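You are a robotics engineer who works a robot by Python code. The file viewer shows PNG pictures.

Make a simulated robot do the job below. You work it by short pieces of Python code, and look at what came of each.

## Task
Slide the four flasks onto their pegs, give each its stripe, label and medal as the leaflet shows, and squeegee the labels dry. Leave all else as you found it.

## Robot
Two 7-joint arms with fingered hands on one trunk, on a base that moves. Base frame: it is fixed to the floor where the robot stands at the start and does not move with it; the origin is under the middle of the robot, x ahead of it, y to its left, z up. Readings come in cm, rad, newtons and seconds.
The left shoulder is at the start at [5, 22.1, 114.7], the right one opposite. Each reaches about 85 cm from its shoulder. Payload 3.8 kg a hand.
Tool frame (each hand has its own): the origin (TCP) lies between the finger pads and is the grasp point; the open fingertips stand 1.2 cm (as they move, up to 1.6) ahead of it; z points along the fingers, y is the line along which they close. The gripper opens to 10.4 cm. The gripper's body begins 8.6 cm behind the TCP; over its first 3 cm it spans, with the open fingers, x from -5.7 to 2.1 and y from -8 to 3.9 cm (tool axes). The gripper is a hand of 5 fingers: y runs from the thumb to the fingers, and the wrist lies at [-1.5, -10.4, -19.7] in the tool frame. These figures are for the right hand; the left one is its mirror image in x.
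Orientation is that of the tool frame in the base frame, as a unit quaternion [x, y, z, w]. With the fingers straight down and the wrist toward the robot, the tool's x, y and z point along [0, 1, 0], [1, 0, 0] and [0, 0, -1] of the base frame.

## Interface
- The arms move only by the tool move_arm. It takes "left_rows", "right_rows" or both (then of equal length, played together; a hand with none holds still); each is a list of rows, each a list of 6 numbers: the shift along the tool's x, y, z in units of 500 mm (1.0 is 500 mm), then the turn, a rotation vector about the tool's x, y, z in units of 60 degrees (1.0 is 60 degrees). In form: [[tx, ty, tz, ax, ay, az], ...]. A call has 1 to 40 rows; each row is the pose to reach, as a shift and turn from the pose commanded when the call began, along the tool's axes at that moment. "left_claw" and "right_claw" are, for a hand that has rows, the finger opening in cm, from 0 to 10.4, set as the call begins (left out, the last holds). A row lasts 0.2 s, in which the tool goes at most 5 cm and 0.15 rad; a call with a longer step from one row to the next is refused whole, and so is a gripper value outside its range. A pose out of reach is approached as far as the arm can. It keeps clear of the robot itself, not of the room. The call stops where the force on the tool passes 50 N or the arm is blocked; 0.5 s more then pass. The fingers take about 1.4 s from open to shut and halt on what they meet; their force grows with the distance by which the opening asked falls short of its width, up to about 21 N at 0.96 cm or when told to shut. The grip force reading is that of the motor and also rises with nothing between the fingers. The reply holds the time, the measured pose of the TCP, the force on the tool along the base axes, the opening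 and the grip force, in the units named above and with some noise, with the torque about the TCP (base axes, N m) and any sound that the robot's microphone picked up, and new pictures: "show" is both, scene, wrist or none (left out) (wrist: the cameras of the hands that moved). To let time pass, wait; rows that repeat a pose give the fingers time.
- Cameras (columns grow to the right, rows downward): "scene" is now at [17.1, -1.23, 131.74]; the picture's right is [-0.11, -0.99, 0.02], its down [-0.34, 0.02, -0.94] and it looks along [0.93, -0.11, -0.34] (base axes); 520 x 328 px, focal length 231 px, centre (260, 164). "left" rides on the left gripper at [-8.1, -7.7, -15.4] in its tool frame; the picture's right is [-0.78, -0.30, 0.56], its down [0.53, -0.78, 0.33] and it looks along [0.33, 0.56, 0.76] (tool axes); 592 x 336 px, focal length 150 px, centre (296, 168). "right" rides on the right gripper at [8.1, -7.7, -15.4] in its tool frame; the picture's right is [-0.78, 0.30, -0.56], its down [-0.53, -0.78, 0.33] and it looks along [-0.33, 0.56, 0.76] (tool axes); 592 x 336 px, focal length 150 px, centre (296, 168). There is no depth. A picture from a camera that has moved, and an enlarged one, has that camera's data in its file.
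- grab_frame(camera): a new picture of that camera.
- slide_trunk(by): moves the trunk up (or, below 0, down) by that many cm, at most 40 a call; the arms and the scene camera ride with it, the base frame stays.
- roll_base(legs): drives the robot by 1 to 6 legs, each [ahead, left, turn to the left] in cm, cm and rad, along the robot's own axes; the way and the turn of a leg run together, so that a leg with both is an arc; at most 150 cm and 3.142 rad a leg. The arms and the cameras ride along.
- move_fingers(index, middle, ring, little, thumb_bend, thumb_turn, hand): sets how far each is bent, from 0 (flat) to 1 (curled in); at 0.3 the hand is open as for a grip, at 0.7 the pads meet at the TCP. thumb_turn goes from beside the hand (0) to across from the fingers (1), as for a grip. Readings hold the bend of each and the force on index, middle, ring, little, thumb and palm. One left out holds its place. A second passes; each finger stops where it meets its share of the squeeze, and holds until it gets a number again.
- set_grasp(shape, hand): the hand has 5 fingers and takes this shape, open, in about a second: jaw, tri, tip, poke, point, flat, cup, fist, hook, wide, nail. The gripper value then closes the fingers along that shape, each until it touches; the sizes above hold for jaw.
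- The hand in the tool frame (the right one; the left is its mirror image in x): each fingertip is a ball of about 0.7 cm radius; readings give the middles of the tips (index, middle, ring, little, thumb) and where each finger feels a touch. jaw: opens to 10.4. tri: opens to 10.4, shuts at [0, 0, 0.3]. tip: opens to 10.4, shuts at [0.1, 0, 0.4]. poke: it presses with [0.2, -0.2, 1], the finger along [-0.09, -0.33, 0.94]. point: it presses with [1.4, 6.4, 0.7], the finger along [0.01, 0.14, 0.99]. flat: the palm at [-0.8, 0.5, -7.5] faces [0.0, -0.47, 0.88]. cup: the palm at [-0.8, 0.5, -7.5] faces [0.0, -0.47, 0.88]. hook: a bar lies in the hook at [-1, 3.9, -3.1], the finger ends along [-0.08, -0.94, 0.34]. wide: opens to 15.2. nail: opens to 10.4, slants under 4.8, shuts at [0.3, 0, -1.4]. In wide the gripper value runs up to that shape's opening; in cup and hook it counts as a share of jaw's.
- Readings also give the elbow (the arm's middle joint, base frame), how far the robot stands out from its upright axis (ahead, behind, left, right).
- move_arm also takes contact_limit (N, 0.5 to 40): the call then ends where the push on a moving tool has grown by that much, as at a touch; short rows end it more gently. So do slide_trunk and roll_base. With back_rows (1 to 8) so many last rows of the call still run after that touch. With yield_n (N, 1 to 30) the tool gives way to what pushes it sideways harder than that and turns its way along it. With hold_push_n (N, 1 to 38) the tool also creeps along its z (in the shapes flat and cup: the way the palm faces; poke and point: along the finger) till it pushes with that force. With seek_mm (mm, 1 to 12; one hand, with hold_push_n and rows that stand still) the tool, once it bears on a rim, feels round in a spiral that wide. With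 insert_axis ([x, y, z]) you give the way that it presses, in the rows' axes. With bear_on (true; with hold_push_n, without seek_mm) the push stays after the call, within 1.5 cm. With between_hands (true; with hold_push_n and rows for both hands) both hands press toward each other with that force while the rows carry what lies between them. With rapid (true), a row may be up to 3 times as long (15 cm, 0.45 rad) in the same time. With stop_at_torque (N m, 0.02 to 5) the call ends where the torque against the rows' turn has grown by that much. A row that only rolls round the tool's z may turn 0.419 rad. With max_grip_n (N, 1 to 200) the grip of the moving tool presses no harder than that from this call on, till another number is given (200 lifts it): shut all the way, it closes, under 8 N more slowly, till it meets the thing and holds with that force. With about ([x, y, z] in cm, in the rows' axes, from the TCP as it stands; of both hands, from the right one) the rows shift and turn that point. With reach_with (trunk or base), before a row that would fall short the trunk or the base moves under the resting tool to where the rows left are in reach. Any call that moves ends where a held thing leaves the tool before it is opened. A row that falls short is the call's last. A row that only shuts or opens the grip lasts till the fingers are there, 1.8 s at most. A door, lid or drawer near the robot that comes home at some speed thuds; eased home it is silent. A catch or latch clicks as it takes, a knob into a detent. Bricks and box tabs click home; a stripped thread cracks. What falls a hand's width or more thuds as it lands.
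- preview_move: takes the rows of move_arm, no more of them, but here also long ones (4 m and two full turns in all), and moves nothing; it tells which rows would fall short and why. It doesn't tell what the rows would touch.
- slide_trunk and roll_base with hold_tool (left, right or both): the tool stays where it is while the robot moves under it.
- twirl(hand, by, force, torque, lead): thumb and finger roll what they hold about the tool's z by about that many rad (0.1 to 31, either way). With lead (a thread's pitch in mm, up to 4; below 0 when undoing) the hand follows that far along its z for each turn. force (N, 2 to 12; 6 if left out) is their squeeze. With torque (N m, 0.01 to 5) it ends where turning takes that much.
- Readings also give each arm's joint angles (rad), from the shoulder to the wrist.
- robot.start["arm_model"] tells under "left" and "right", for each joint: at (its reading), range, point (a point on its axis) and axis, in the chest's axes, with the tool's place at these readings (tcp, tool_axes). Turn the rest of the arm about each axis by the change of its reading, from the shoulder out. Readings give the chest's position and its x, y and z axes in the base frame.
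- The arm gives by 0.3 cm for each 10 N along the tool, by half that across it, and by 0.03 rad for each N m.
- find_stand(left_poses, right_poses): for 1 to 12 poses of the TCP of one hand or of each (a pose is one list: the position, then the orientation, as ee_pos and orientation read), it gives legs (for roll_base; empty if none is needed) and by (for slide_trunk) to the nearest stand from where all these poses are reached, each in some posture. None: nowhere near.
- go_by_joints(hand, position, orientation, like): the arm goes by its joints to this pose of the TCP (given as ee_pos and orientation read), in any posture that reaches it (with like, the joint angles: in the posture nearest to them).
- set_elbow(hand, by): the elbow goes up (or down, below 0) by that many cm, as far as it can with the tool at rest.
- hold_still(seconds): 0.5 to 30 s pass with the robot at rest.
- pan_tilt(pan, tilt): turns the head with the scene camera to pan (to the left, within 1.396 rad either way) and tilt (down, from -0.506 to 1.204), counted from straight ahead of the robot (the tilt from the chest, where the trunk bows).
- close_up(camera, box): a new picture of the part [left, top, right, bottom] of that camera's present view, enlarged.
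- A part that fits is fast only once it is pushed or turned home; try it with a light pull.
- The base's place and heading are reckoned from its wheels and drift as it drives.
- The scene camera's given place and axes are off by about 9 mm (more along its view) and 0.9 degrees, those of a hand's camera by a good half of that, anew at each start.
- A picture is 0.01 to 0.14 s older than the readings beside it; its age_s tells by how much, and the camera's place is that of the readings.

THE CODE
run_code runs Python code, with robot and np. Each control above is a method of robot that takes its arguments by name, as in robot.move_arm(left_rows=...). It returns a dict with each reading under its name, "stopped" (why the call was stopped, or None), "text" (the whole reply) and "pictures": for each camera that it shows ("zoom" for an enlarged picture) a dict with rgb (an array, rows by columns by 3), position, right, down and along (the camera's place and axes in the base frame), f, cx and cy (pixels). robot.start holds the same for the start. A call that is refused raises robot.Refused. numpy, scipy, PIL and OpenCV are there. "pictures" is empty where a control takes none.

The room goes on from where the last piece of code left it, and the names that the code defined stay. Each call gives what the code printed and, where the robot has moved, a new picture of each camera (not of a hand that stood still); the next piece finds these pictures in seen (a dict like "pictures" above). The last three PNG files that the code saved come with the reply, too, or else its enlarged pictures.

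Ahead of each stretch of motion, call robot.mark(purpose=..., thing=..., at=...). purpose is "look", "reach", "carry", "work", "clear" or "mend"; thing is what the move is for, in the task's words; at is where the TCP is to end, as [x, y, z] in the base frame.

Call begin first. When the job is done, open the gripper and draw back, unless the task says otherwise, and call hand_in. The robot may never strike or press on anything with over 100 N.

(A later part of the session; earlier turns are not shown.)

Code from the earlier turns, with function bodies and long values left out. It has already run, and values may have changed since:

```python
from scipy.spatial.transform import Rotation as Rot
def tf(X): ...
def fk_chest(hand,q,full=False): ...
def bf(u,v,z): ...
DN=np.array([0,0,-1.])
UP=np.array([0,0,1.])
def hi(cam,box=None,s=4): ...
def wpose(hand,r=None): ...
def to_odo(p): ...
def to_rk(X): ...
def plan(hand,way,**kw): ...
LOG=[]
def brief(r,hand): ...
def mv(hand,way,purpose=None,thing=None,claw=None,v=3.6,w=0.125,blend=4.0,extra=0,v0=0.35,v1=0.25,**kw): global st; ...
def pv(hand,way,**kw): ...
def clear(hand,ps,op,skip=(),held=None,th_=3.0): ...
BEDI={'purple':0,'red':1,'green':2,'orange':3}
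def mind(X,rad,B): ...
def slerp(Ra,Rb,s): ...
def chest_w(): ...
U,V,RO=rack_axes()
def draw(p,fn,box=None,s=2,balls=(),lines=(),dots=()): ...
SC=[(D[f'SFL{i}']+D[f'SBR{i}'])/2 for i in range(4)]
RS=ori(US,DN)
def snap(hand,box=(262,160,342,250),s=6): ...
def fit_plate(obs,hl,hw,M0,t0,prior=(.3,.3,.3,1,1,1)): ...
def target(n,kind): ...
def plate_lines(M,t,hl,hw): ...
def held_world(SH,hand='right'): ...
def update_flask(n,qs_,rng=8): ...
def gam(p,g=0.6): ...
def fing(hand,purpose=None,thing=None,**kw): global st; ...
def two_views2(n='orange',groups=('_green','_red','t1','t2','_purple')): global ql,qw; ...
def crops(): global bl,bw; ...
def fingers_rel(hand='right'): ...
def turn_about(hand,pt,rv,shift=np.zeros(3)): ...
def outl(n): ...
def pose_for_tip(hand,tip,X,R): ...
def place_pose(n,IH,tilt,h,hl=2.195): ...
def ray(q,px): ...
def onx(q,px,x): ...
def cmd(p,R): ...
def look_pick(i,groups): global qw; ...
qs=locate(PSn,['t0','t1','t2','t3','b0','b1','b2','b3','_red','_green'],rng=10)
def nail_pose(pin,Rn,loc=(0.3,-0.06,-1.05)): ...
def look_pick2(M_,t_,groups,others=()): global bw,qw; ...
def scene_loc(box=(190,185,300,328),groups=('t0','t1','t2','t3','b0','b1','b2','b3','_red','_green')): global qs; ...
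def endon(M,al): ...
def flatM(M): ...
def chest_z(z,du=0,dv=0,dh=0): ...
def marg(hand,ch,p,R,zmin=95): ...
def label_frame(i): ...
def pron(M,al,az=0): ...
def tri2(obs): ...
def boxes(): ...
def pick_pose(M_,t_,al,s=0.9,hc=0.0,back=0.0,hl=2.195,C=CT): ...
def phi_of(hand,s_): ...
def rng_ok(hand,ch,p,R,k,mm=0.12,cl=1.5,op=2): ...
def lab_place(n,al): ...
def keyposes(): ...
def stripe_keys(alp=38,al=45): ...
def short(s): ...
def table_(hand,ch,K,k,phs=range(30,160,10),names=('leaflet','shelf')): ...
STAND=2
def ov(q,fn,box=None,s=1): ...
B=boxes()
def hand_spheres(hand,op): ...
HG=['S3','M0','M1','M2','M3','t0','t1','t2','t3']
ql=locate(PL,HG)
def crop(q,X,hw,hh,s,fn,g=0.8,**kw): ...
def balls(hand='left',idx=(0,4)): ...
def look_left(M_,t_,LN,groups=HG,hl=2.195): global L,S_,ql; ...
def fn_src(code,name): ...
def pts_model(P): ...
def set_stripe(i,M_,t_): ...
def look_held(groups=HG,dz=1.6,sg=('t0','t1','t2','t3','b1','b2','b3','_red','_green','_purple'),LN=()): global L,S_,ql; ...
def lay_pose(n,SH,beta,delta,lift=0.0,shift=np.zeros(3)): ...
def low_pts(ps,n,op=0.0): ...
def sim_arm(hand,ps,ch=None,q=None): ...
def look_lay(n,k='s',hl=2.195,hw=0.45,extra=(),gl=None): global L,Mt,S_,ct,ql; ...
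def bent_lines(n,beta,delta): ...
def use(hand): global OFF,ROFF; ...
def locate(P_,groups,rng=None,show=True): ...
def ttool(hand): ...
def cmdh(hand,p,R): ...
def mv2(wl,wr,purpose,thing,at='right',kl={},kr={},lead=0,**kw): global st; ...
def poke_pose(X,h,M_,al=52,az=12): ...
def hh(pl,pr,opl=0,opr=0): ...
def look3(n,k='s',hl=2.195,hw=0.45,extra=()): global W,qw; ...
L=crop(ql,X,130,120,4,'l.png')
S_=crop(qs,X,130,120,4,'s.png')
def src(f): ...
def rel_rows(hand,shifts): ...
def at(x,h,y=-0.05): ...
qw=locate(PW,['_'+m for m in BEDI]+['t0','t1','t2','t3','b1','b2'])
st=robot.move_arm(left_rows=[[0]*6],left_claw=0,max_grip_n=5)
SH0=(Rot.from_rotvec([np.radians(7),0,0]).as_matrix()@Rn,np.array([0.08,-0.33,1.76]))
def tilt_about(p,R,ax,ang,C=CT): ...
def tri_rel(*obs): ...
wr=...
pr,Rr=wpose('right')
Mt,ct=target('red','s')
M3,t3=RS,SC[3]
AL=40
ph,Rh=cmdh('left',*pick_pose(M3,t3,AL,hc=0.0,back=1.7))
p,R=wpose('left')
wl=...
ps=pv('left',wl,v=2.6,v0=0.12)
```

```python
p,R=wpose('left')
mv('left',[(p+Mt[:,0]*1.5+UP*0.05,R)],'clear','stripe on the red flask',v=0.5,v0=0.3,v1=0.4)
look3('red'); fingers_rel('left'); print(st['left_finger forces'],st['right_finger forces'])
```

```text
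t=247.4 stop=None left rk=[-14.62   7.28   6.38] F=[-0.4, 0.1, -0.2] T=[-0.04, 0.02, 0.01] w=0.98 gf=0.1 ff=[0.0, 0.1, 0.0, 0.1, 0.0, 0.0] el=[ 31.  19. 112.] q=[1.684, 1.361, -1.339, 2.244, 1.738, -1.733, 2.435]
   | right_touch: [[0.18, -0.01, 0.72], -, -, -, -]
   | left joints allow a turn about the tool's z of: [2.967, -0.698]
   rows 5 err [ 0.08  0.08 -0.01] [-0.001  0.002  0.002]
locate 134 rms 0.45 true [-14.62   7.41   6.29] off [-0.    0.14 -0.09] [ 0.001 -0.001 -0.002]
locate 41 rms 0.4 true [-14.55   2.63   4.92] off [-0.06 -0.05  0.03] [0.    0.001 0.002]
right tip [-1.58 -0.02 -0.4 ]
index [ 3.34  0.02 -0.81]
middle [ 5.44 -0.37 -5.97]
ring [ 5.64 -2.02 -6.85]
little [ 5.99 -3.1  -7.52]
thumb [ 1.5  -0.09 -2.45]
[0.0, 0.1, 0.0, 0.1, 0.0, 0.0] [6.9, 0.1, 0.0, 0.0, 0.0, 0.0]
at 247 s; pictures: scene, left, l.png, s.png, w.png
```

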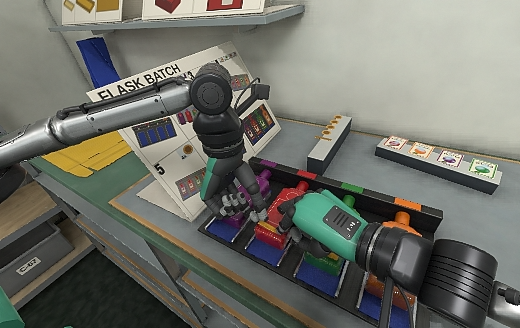

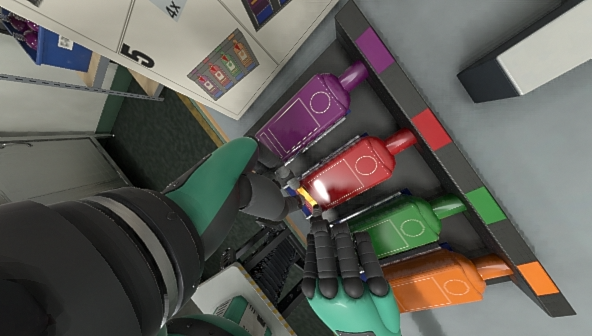

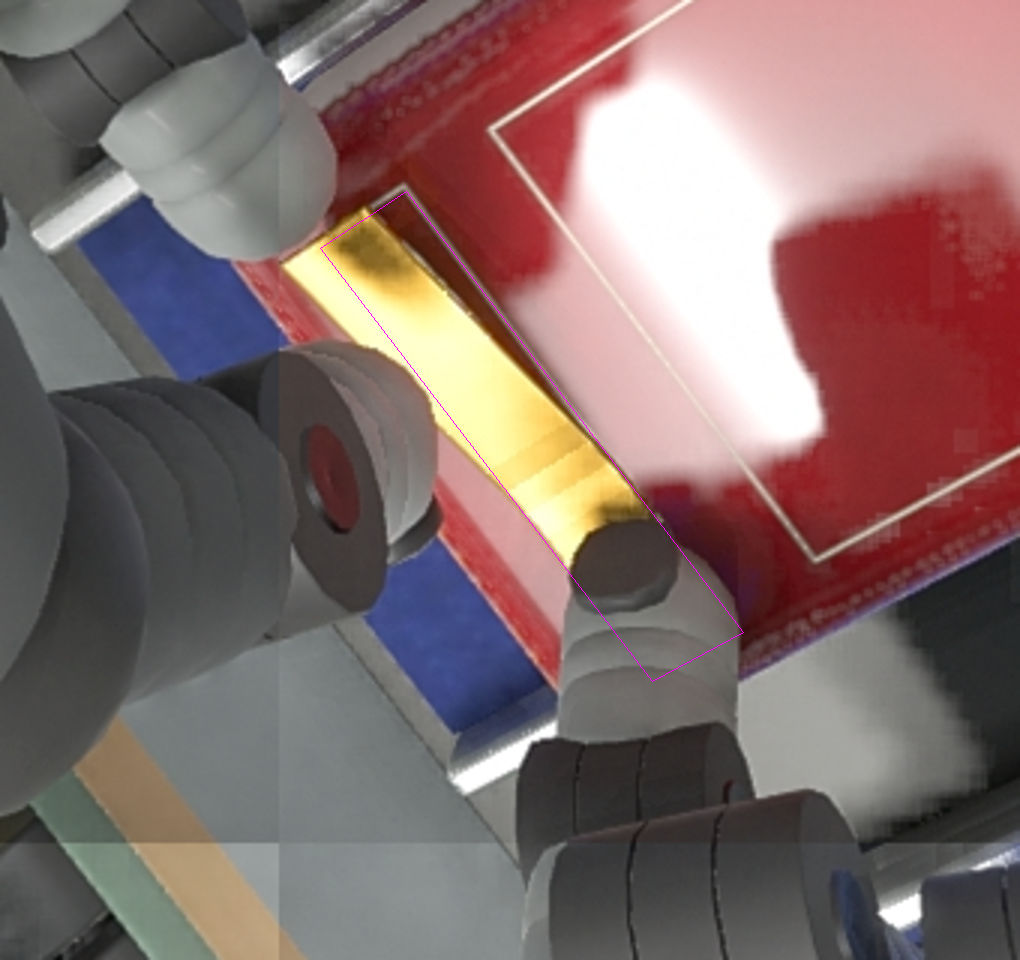

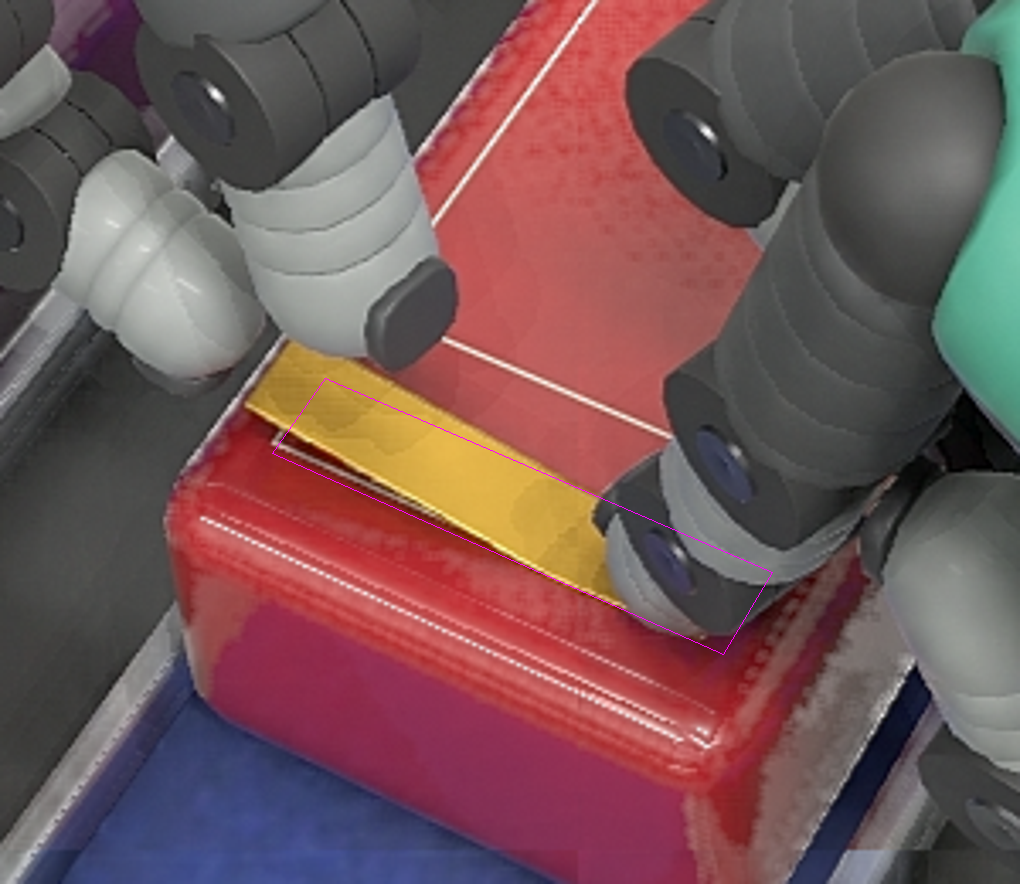

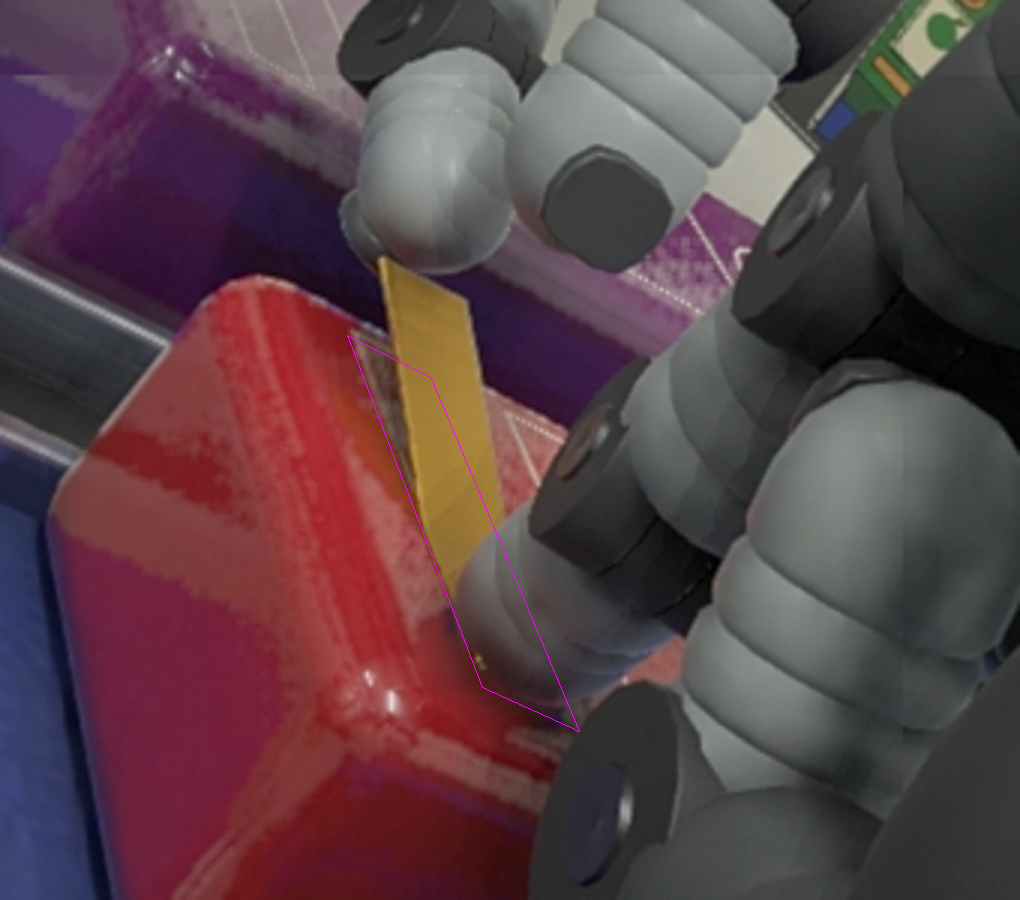

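```python
update_flask('red',[ql,qs,qw],rng=14); Mt,ct=target('red','s')
ph,Rh=cmdh('left',*pick_pose(M3,t3,AL,hc=0.0,back=1.7)); p,R=wpose('left')
wl=[(p+UP*2.5+Mt[:,0]*0.8+U*1.0,R,1.5),(ph+UP*4.0-U*14-V*1.0,slerp(R,Rh,0.8),3.0),(ph+UP*0.6-U*4+V*0.2,Rh,2.0),(ph,Rh)]
ps,rl=plan('left',wl,v=2.6); clear('left',ps,1.7); qq=sim_arm('left',ps)
pr,Rr=wpose('right'); pt,Rt=ttool('right'); x0=((pt+Rt@np.array(st['right_fingertips'][0])-ct)@Mt); print(x0.round(2)); X_,Y_=Mt[:,0],Mt[:,1]
def dab_shifts(push=0.25): return [UP*0]*2+[UP*0.6,at(-0.8,1.0,0),at(0.0,0.8,0),at(0.05,0.2,0),at(0.05,0,0),at(0.05,0,0),at(0.05,0.6,0),at(0.9,0.9,0),at(1.6,0.7,-0.05),at(1.6,0.15,-0.05),at(1.6,0,-0.05),at(1.6,0,push/2),at(1.6,0,push),at(1.6,0.6,push),at(1.3,1.6),at(0.9,2.4),at(0.8,2.6)]
sh=dab_shifts(); rr=rel_rows('right',sh)
print([hh(ps[min(i,len(ps)-1)],(pr+s,Rr),1.7)[0] for i,s in enumerate(sh)][:6]); qq=sim_arm('right',[(pr+s,Rr) for s in sh])
n=max(len(rl),len(rr)); rl+=[rl[-1]]*(n-len(rl)); rr+=[rr[-1]]*(n-len(rr))
robot.mark(purpose='work',thing='stripe on the red flask',at=[float(x) for x in to_odo(pr+sh[-1]).round(1)])
st=robot.move_arm(left_rows=rl,right_rows=rr,left_claw=1.7,max_grip_n=200); LOG.append(st); brief(st,'left'); brief(st,'right')
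LN=[plate_lines(M3,t3,2.195,0.45)]
look_left(M3,t3,LN,groups=HG)
PW=snap('right',(120,60,400,290),6); qw=locate(PW,['_'+m for m in BEDI]+['t0','t1','t2','t3','b1','b2'])
update_flask('red',[qs,qw],rng=12); Mt,ct=target('red','s')
G=crop(qs,ct,110,80,4.5,'g.png',lines=[plate_lines(Mt,ct,2.195,0.45)])
```

```text
red 60 rms 0.44 [-10.041   4.774   0.003] -> [-9.978  4.883 -0.003]
clearance {'purple': (1.7, 0, [-0.2, 2.6, -1.2]), 'red': (1.3, 0, [-0.1, 1.5, 0.4]), 'rackwall': (1.8, 7, [-0.1, 1.5, 0.4]), 'stripes': (0.4, 14, [-0.1, -1.5, 0.3]), 'shelf': (1.2, 12, [1.5, -10.4, -19.7])}
end q [ 1.75  0.39 -1.38  0.4   1.62 -1.65  1.57] min margins [1.22 0.79 1.18 0.3  1.09 0.22 0.58] err 0.0
arm clearance {'leaflet': (2.4, 9, 2), 'shelf': (5.3, 14, 5)}
[-1.72 -0.07 -0.4 ]
[1.66, 1.99, 3.07, 3.71, 4.69, 6.72]
end q [ 1.36  0.47 -1.45  2.05  0.73 -0.36  0.51] min margins [1.61 0.84 1.07 0.42 2.13 1.64 2.49] err 0.0
arm clearance {'table': (4.6, 12, 2), 'orange': (6.0, 14, 5)}
t=251.8 stop=None left rk=[16.08  9.58  5.47] F=[0.6, -0.1, 0.3] T=[0.01, 0.04, 0.0] w=1.65 gf=0.0 ff=[0.1, 0.1, 0.1, 0.1, 0.0, 0.1] el=[ 50.   0. 112.] q=[1.74, 0.405, -1.363, 0.426, 1.609, -1.642, 1.587]
   | left joints allow a turn about the tool's z of: [2.269, 0.0]
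   | right joints allow a turn about the tool's z of: [1.745, -2.793]
t=251.8 stop=None right rk=[-14.49   5.1    7.37] F=[0.2, -0.2, -0.2] T=[-0.04, -0.01, 0.0] w=0.01 gf=0.0 ff=[0.1, 0.1, 0.1, 0.0, 0.1, 0.0] el=[ 47. -63. 102.] q=[1.351, 0.476, -1.459, 2.054, 0.737, -0.36, 0.496]
   | left joints allow a turn about the tool's z of: [2.269, 0.0]
   | right joints allow a turn about the tool's z of: [1.745, -2.793]
locate 64 rms 0.34 true [16.12  9.76  5.16] off [ 0.04  0.18 -0.31] [0.005 0.001 0.   ]
index [0.01, 1.53, 0.38] from end (out,side,down) [ 1.67 -0.04  1.22]
thumb [0.03, -1.59, 0.3] from end (out,side,down) [-0.28 -0.06 -1.22]
locate 48 rms 0.31 true [-14.5    5.1    7.15] off [-0.01  0.01 -0.21] [ 0.003 -0.002 -0.002]
red 21 rms 0.53 [-9.978  4.883 -0.003] -> [-9.961  4.886 -0.002]
at 252 s; pictures: scene, right, left, l.png, s.png, g.png
```

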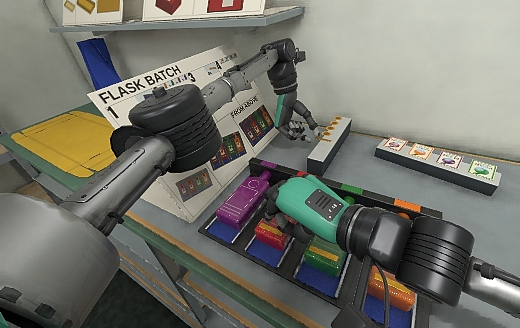

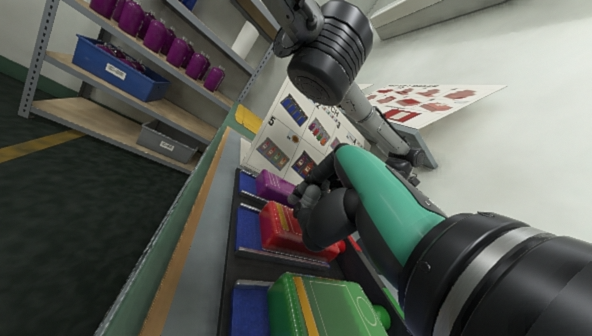

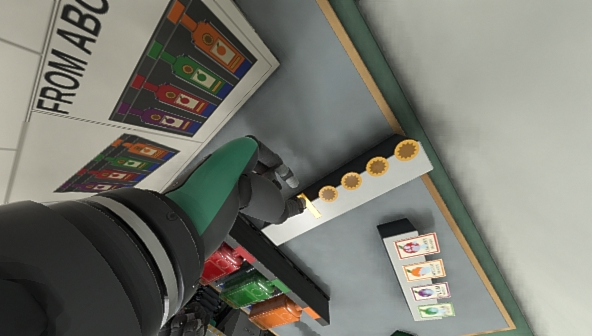

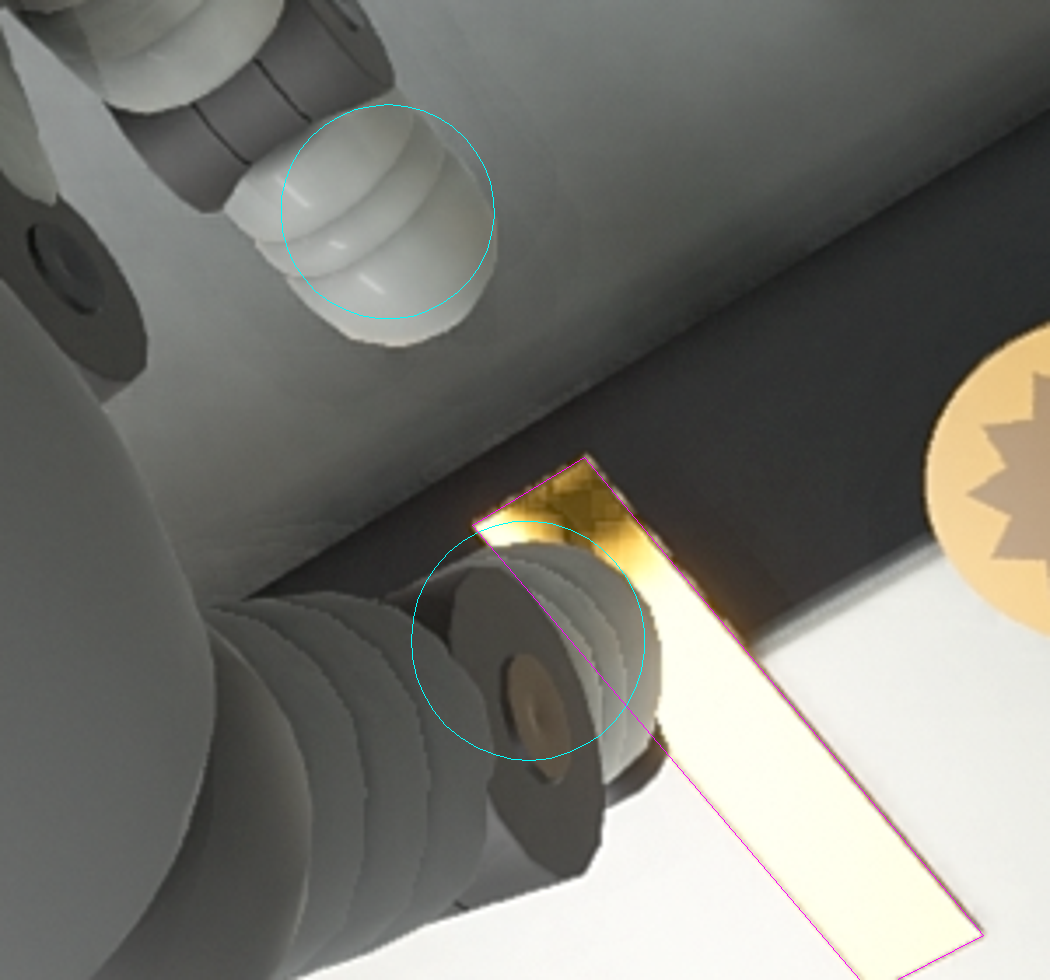

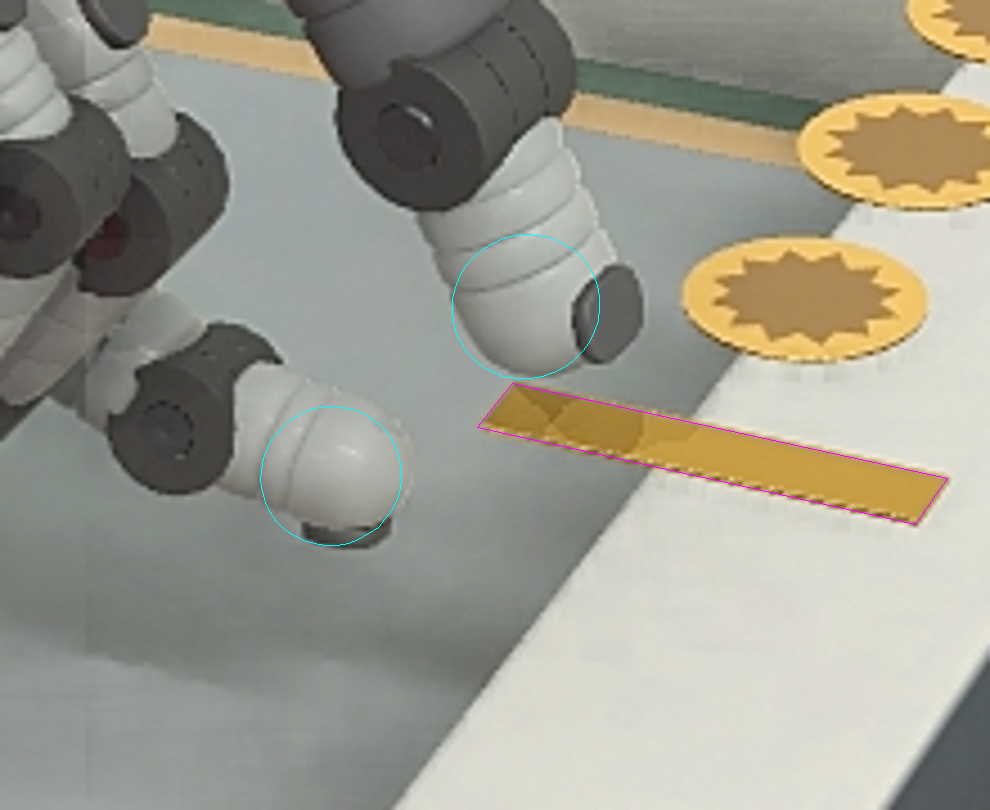

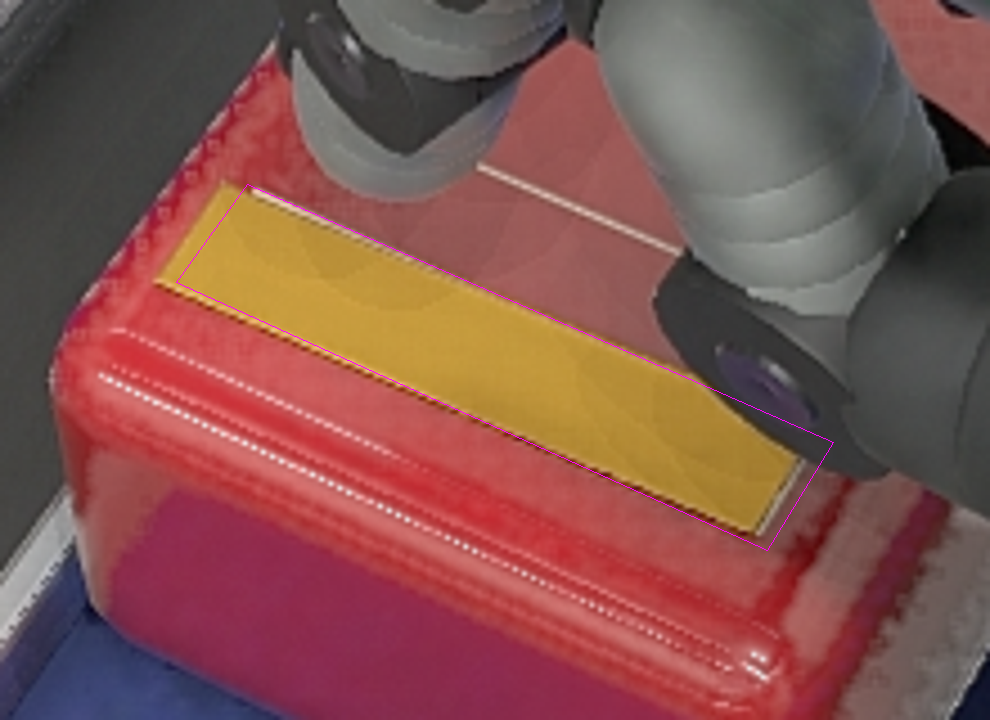

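```python
F=flatM(M3); p,R=wpose('left')
mv('left',[(p-F[:,0]*1.6+F[:,1]*0.02+UP*0.12,R)],'reach','stripe',v=0.6)
st=robot.move_arm(left_rows=[[0]*6],left_claw=0,max_grip_n=4); LOG.append(st); brief(st,'left')
look_left(M3,t3,LN,groups=['M0','M1','M2','M3','t0','t1','t2','t3'])
```

```text
t=253.3 stop=None left rk=[16.08  8.01  5.42] F=[-0.1, 0.1, -0.4] T=[0.05, 0.0, 0.05] w=1.65 gf=0.0 ff=[0.0, 0.0, 0.1, 0.0, 0.0, 0.0] el=[ 50.   0. 112.] q=[1.735, 0.408, -1.356, 0.478, 1.607, -1.639, 1.635]
   | left joints allow a turn about the tool's z of: [2.443, 0.0]
   rows 5 err [ 0.    0.03 -0.17] [ 0.    -0.001  0.003]
t=254.6 stop=None left rk=[16.01  8.28  5.46] F=[-0.1, 1.8, 2.0] T=[0.0, 0.0, -0.01] w=0.0 gf=4.2 ff=[2.5, 0.0, 0.1, 0.0, 5.2, 0.0] el=[ 50.   0. 112.] q=[1.735, 0.41, -1.354, 0.482, 1.607, -1.639, 1.635]
   | left_mean force: [-0.14, 0.56, 0.54]
   | left_touch: [[-0.24, -0.05, 0.45], -, -, -, [0.01, -0.27, 0.41]]
   | right_mean force: [-0.02, -0.15, -0.13]
   | left joints allow a turn about the tool's z of: [2.443, 0.0]
locate 61 rms 0.26 true [16.12  8.38  5.32] off [ 0.11  0.1  -0.14] [-0.001  0.    -0.002]
index [-0.21, 0.35, 0.41] from end (out,side,down) [-0.5   0.21  0.17]
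thumb [-0.04, -0.82, 0.36] from end (out,side,down) [-1.21  0.04 -0.76]
at 255 s; pictures: scene, left, l.png, s.png
```

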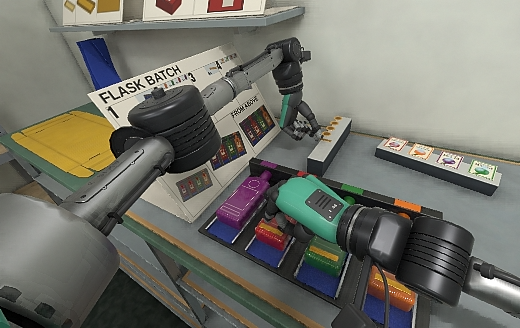

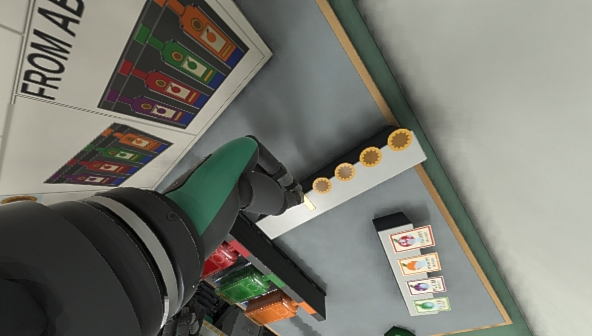

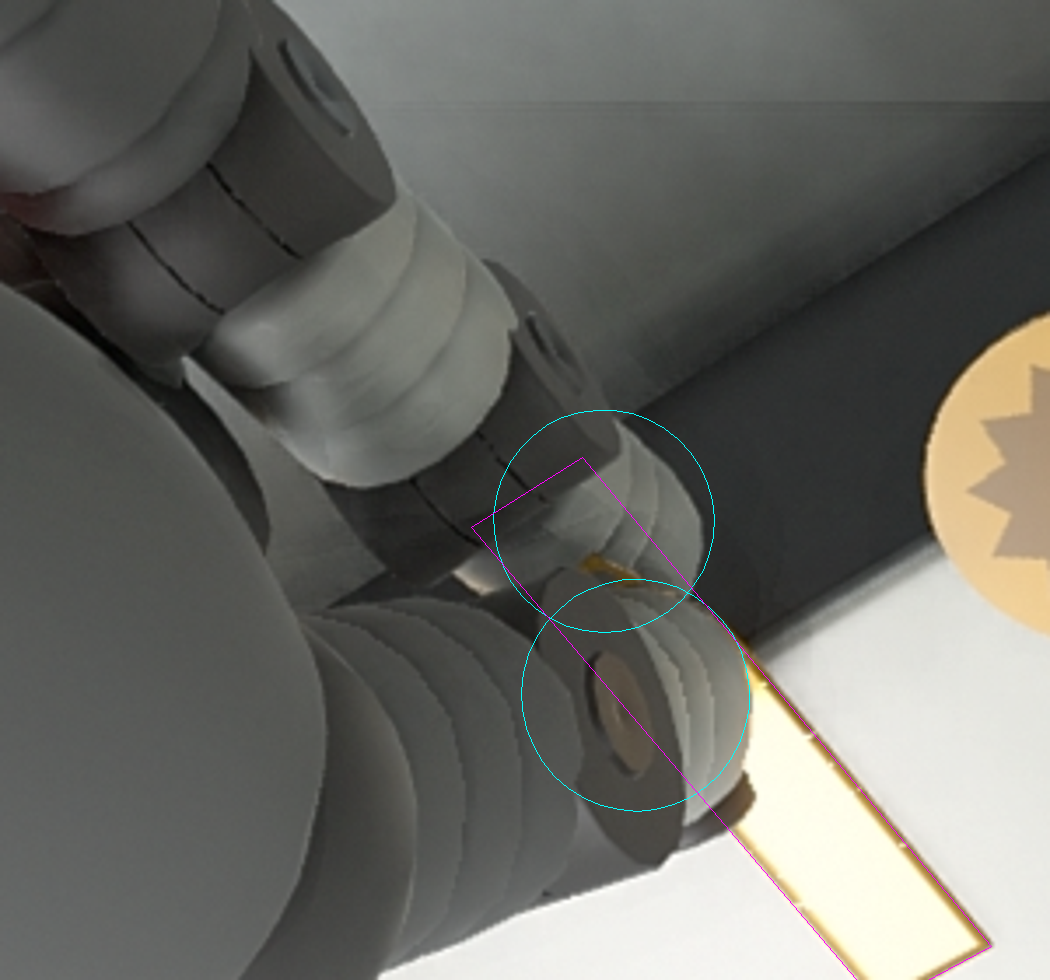

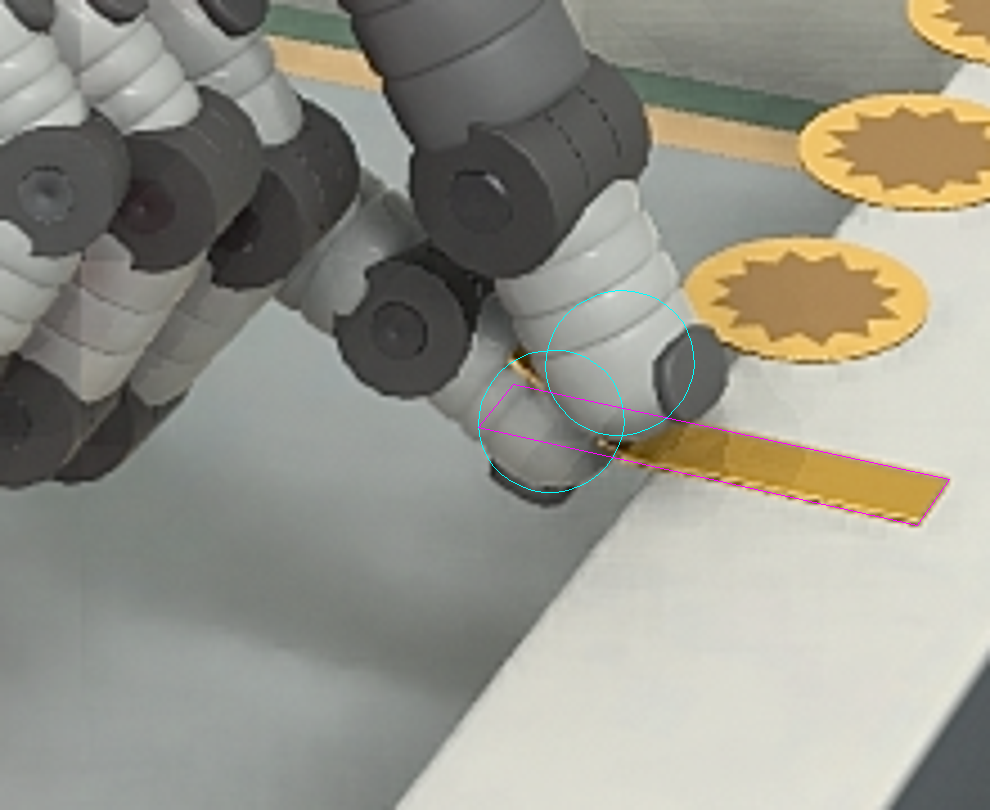

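```python
p,R=wpose('left'); p1,R1=tilt_about(p,R,F[:,1],-6)
wl=[(p1+UP*2.1-F[:,0]*0.7,R1)]
ps=pv('left',wl,v=0.6,v0=0.3); clear('left',ps,0.0); qq=sim_arm('left',ps)
ch=chest_w(); print([tf(fk_chest('left',q,True)[2][5]@ch[1].T+ch[0]).round(1).tolist() for q in qq])
```

```text
6 rows: every row is in reach
clearance {'stripes': (-0.9, 0, [-0.1, 0.7, 0.4]), 'shelf': (0.3, 5, [1.5, -10.4, -19.7])}
end q [ 1.75  0.39 -1.31  0.41  1.66 -1.67  1.6 ] min margins [1.22 0.8  1.22 0.38 1.2  0.34 1.36] err 0.0
arm clearance {'shelf': (4.8, 5, 5)}
[[82.8, 1.0, 114.3], [82.8, 1.3, 114.5], [82.8, 1.7, 114.8], [82.8, 2.0, 115.0], [82.8, 2.2, 115.1], [82.8, 2.3, 115.2]]
at 255 s; pictures: scene
```

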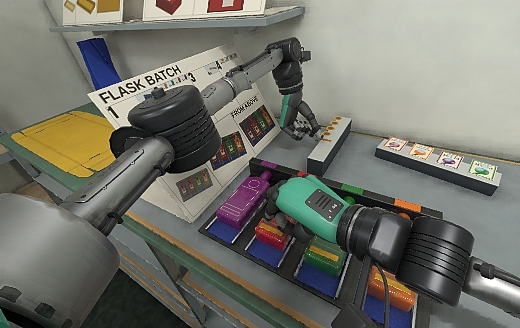

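```python
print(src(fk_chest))
qsc=dict(hi('scene',[230,0,340,110],6),stand=STAND)
def drum(q,hand='left',r=3.3,hl=4.0):
    ch=chest_w(); q=np.array(q,float); p0,R0=fk_chest(hand,q); q2=q.copy(); q2[5]+=1e-3; p1_,R1_=fk_chest(hand,q2)
    ax=ch[1]@Rot.from_matrix(R1_@R0.T).as_rotvec()/1e-3; c=fk_chest(hand,q,True)[2][5]@ch[1].T+ch[0]
    e1=np.cross(ax,UP); e1/=np.linalg.norm(e1); e2=np.cross(ax,e1)
    return [[c+ax*s+r*(e1*np.cos(a)+e2*np.sin(a)) for a in np.linspace(0,2*np.pi,25)] for s in (-hl,0,hl)],ax
D,ax=drum(st['left_joint angles']); print(ax@np.stack([U,V,UP],1))
qs2=dict(qsc); 
for k in ('position','right','down','along'): qs2[k]=qs[k]
draw(gam(qs2,0.8),'a.png',None,1.4,lines=D+[[bf(82,40,119.5),bf(82,4.3,119.5),bf(101.5,4.3,119.5)]])
for q in qq:
    D,ax=drum(q); X=np.concatenate(D); print(round(mind(X,np.zeros(len(X)),{'s':B['shelf']}),2),end=' ')
```

```text
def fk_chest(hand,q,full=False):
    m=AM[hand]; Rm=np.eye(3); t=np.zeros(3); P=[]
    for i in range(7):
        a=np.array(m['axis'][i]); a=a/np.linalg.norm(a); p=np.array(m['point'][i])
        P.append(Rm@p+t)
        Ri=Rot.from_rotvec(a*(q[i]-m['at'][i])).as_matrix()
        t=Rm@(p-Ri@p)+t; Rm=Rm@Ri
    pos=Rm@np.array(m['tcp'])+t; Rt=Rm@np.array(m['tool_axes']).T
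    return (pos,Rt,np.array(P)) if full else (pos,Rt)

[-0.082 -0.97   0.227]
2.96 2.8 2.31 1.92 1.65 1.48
at 255 s; pictures: a.png
```

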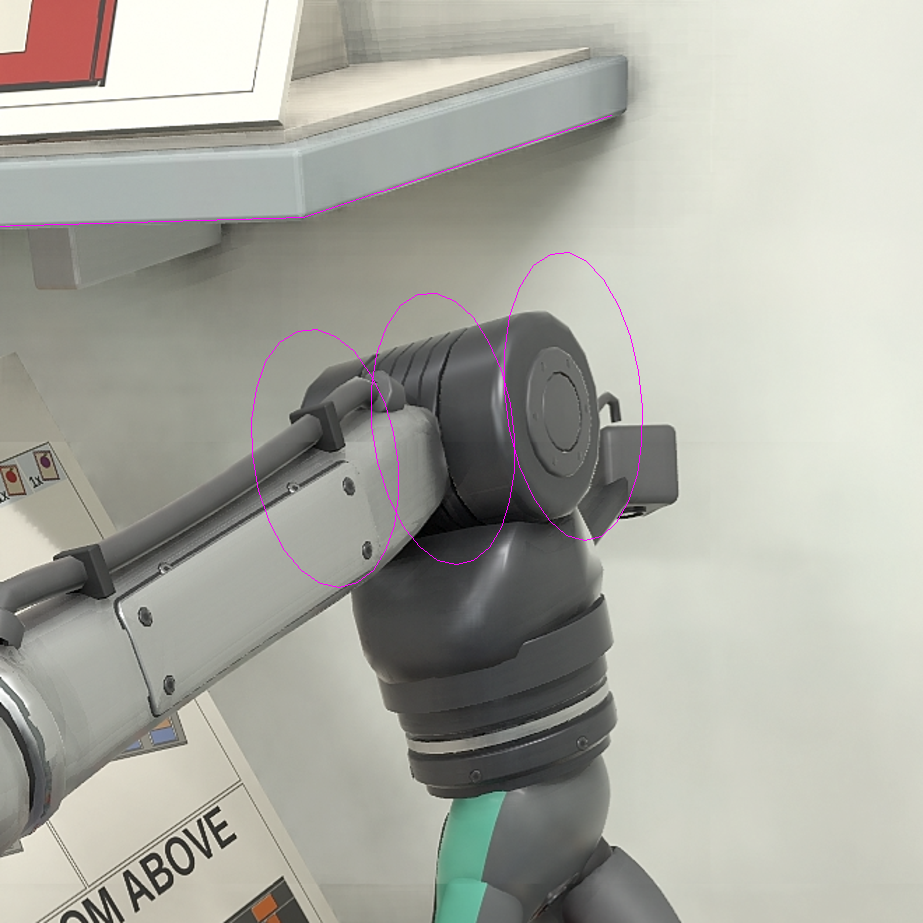

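```python
mv('left',[(p1+UP*2.3-F[:,0]*0.7,R1)],'carry','stripe',v=0.6,v0=0.3)
look_held(['M0','M1','M2','M3','t0','t1','t2','t3'])
```

```text
t=256.3 stop=None left rk=[15.99  7.46  7.64] F=[-0.7, -0.2, 0.1] T=[0.0, 0.0, 0.01] w=0.0 gf=3.9 ff=[6.4, 0.1, 0.1, 0.0, 6.4, 0.1] el=[ 50.  -0. 112.] q=[1.751, 0.387, -1.299, 0.4, 1.655, -1.679, 1.595]
   | left_touch: [[-0.13, -0.11, 0.33], -, -, -, [-0.1, -0.12, 0.39]]
   | left joints allow a turn about the tool's z of: [2.443, 0.0]
   rows 6 err [-0.01 -0.14 -0.09] [-0.005  0.004 -0.001]
locate 77 rms 0.25 true [16.03  7.57  7.52] off [ 0.05  0.11 -0.12] [ 0.003  0.001 -0.   ]
at 256 s; pictures: scene, left, l.png, s.png
```

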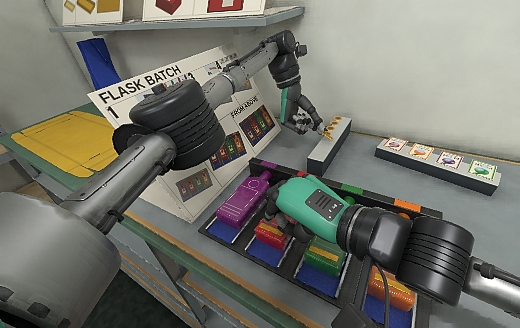

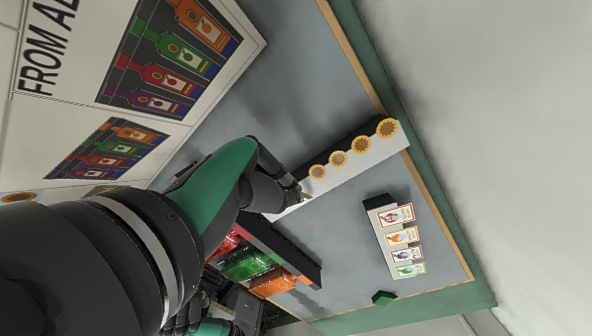

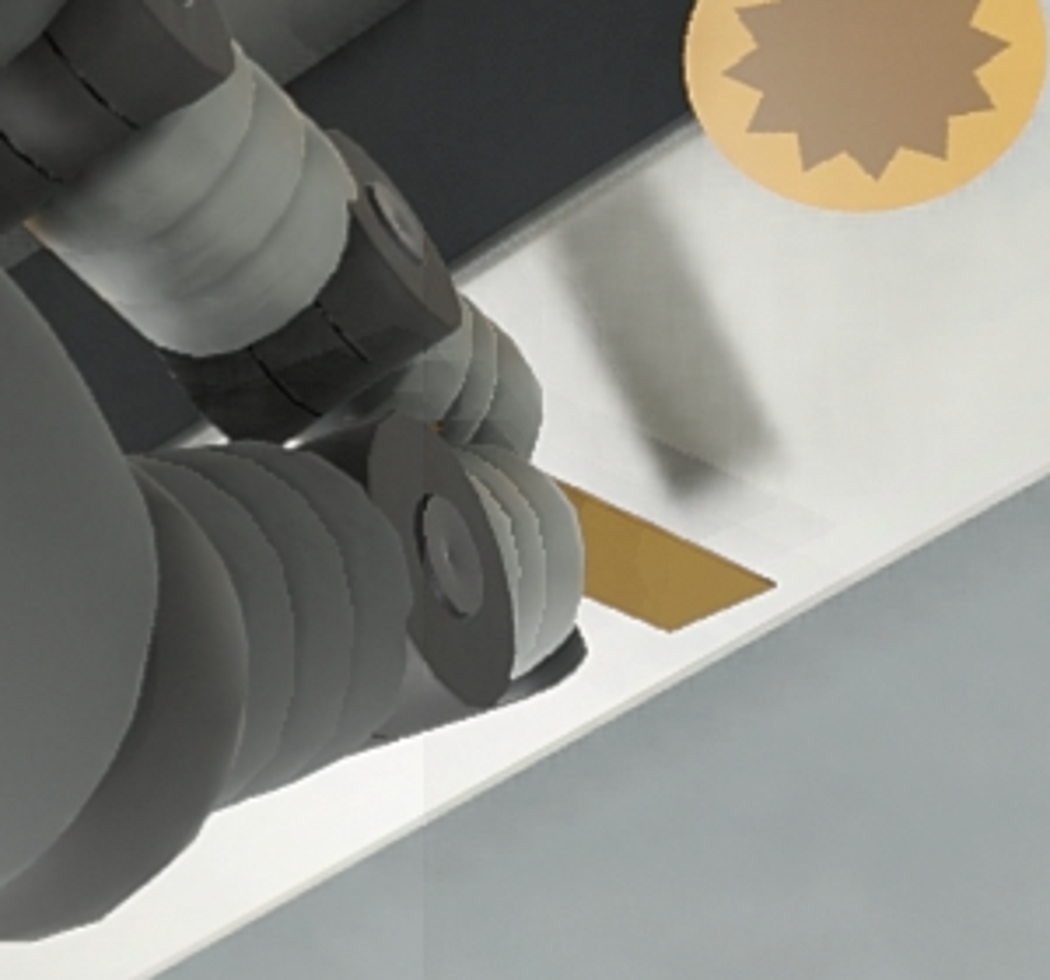

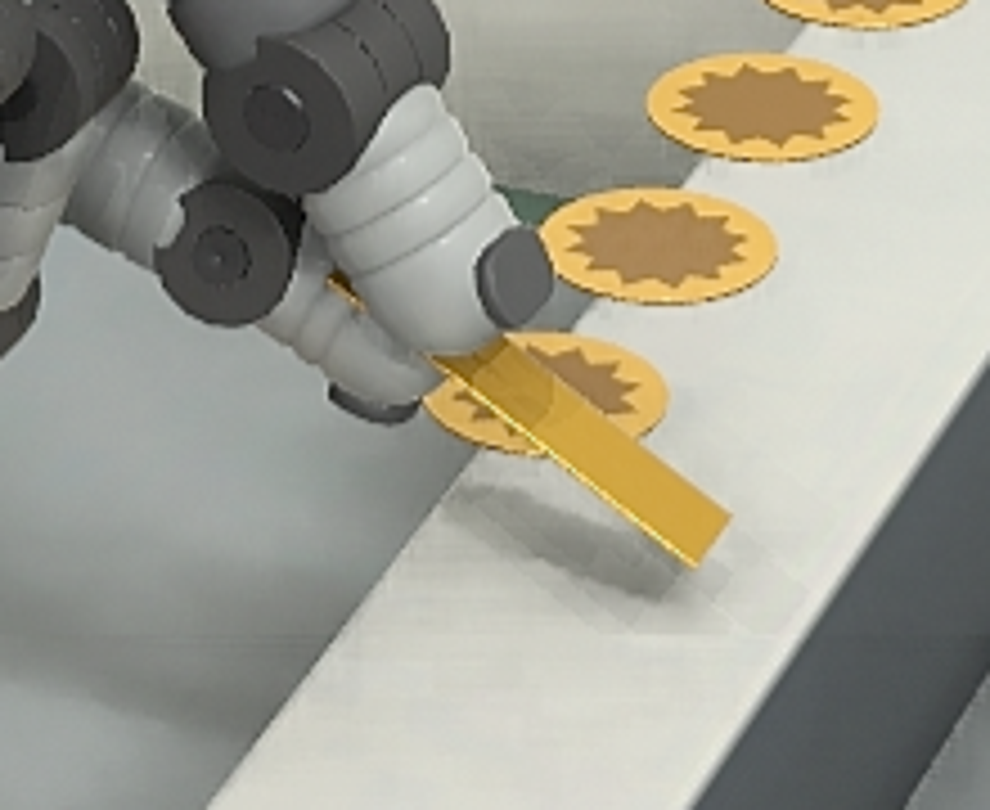

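```python
p,R=ttool('left'); M0,t0=held_world(SH0,'left')
obs=[(qs,'FL',S_(328,282)),(qs,'FR',S_(696,570)),(qs,'BR',S_(733,516)),(qs,'B',S_(508,336)),(qs,'F',S_(436,360)),(ql,'BR',L(777,584)),(ql,'FR',L(670,632)),(ql,'B',L(560,480)),(ql,'F',L(585,597))]
M,t=fit_plate(obs,2.195,0.45,M0,t0,prior=(.5,.5,.5,1,1,1))
SH=(R.T@M,R.T@(t-p)); print(np.degrees(Rot.from_matrix(M0.T@M).as_rotvec()).round(1),SH[1].round(2),'index on sheet',(M.T@(p+R@np.array(st['left_fingertips'][0])-t)).round(2))
Mp,cp_=target('purple','s')
for be in (42,46): 
    table_('left',chest_w(),{f'hov{be}':lay_pose('purple',SH,be,0,lift=0.7),'lay':lay_pose('purple',SH,be,10.3)},0,range(60,120,10))
ph,Rh=cmdh('left',*lay_pose('purple',SH,46,0,lift=0.7)); p,R=wpose('left')
wl=[(p+UP*1.3-U*5-V*0.5,slerp(R,Rh,0.25),2.5),(p+UP*2.6-U*16-V*0.0,slerp(R,Rh,0.7),4),(ph+UP*1.7+U*3,slerp(R,Rh,0.95),2.0),(ph,Rh)]
ps=pv('left',wl,v=2.6); clear('left',ps,0.0,th_=5); qq=sim_arm('left',ps)
print([round(float(to_rk(a+b@(SH[1]-SH[0][:,0]*2.2))[2]),1) for a,b in ps])
wr=[cmdh('right',*poke_pose(cp_-Mp[:,0]*3.3,1.1,Mp,al=50))]
pr_=pv('right',wr,v=1.2); qq=sim_arm('right',pr_); clear('right',pr_,0); print(min(hh(a,pr_[-1])[0] for a in ps))
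qq=sim_arm('right',[cmdh('right',*poke_pose(cp_-Mp[:,0]*x,-0.3,Mp,al=50)) for x in (2,0,-1.6)],q=qq[-1])
```

```text
plate rms 0.385 sd [0.8 0.2 0.3] [0.01 0.01 0.01]
[-5.7  4.5  0.4] [-0.04 -0.32  1.77] index on sheet [1.39 0.1  0.62]
               60          70          80          90         100         110
hov42  0.02j6   6  0.16j6   6  0.30j6   7 -1.45j1   8 -1.61j1   8 -1.68j1   9
lay    0.04j6   5  0.19j6   5  0.33j6   6 -1.33j1   6 -1.59j1   7 -1.70j1   8
               60          70          80          90         100         110
hov46 -0.03j6   7  0.11j6   7  0.26j6   8 -1.66j1   9 -1.69j1  10 -1.73j1  10
lay   -0.01j6   6  0.14j6   7  0.28j6   7 -1.53j1   8 -1.67j1   8 -1.73j1   9
15 rows: every row is in reach
clearance {'stripes': (1.2, 0, [-0.2, 1.7, -1.2]), 'shelf': (0.0, 0, [1.5, -10.4, -19.7]), 'rackwall': (3.4, 6, [-0.1, 0.7, 0.4]), 'purple': (2.0, 14, [-0.1, 0.7, 0.4]), 'red': (4.5, 7, [-0.1, 0.7, 0.4]), 'leaflet': (4.3, 14, [-0.2, 1.8, -10.3]), 'beds': (4.6, 14, [-0.1, 0.7, 0.4])}
end q [ 1.64  1.57 -1.28  2.17  1.78 -1.73  2.27] min margins [1.24 0.9  1.27 0.34 1.08 0.24 0.72] err 0.0
arm clearance {'shelf': (5.4, 0, 5), 'leaflet': (2.4, 4, 2)}
[6.0, 6.5, 6.9, 7.1, 7.3, 7.5, 7.6, 7.6, 7.5, 7.3, 7.2, 7.0, 6.4, 5.7, 5.2]
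7 rows: every row is in reach
end q [ 1.31  0.29 -1.44  1.91  0.66 -0.41  0.52] min margins [1.62 0.69 1.11 0.47 2.13 1.59 2.48] err 0.0
arm clearance {'table': (4.8, 6, 2), 'orange': (5.6, 6, 5)}
clearance {'red': (1.0, 3, [0.1, -0.7, 0.3]), 'purple': (1.1, 6, [0.1, -0.7, 0.3])}
1.72
end q [ 1.27  0.12 -1.45  1.75  0.6  -0.41  0.52] min margins [1.69 0.52 1.11 0.65 2.24 1.6  2.48] err 0.0
arm clearance {'table': (3.6, 2, 2), 'orange': (4.2, 2, 5), 'beds': (5.9, 2, 4)}
at 256 s; pictures: scene
```

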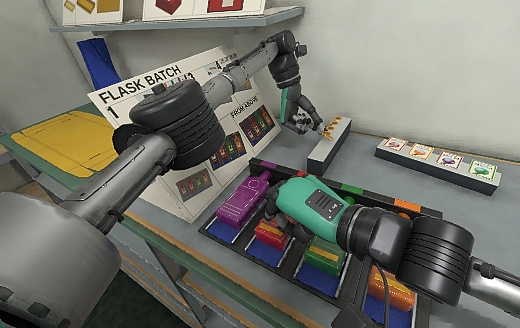

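```python
mv2(wl,wr,'carry','stripe',at='left',kl=dict(v=2.6,v0=0.25),kr=dict(v=1.0),lead=5,max_grip_n=2.5)
look3('purple',extra=lambda:[plate_lines(*held_world(SH,'left'),2.195,0.45)])
```

```text
t=259.6 stop=None left rk=[-14.59  14.84   7.92] F=[-0.5, 0.3, -0.3] T=[-0.03, -0.02, 0.0] w=0.0 gf=2.8 ff=[5.2, 0.1, 0.0, 0.0, 5.0, 0.0] el=[ 25.  21. 112.] q=[1.691, 1.573, -1.312, 2.171, 1.784, -1.733, 2.274]
   | left_touch: [[-0.13, 0.02, 0.39], -, -, -, [-0.11, -0.12, 0.36]]
   | left joints allow a turn about the tool's z of: [3.316, -0.873]
   | right joints allow a turn about the tool's z of: [1.396, -3.316]
t=259.6 stop=None right rk=[-14.37  10.31   6.44] F=[0.6, 0.0, -0.3] T=[0.05, 0.01, 0.01] w=0.01 gf=0.0 ff=[0.1, 0.0, 0.0, 0.1, 0.0, 0.1] el=[ 48. -58. 100.] q=[1.319, 0.288, -1.449, 1.911, 0.658, -0.408, 0.534]
   | left_touch: [[-0.13, 0.02, 0.39], -, -, -, [-0.11, -0.12, 0.36]]
   | left joints allow a turn about the tool's z of: [3.316, -0.873]
   | right joints allow a turn about the tool's z of: [1.396, -3.316]
locate 172 rms 0.43 true [-14.49  14.92   7.83] off [ 0.11  0.08 -0.09] [-0.     0.    -0.001]
locate 50 rms 0.42 true [-14.43  10.43   6.34] off [-0.06  0.12 -0.1 ] [ 0.002 -0.003 -0.002]
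right tip [-3.41 -0.16 -1.81]
at 260 s; pictures: scene, right, left, l.png, s.png, w.png
```

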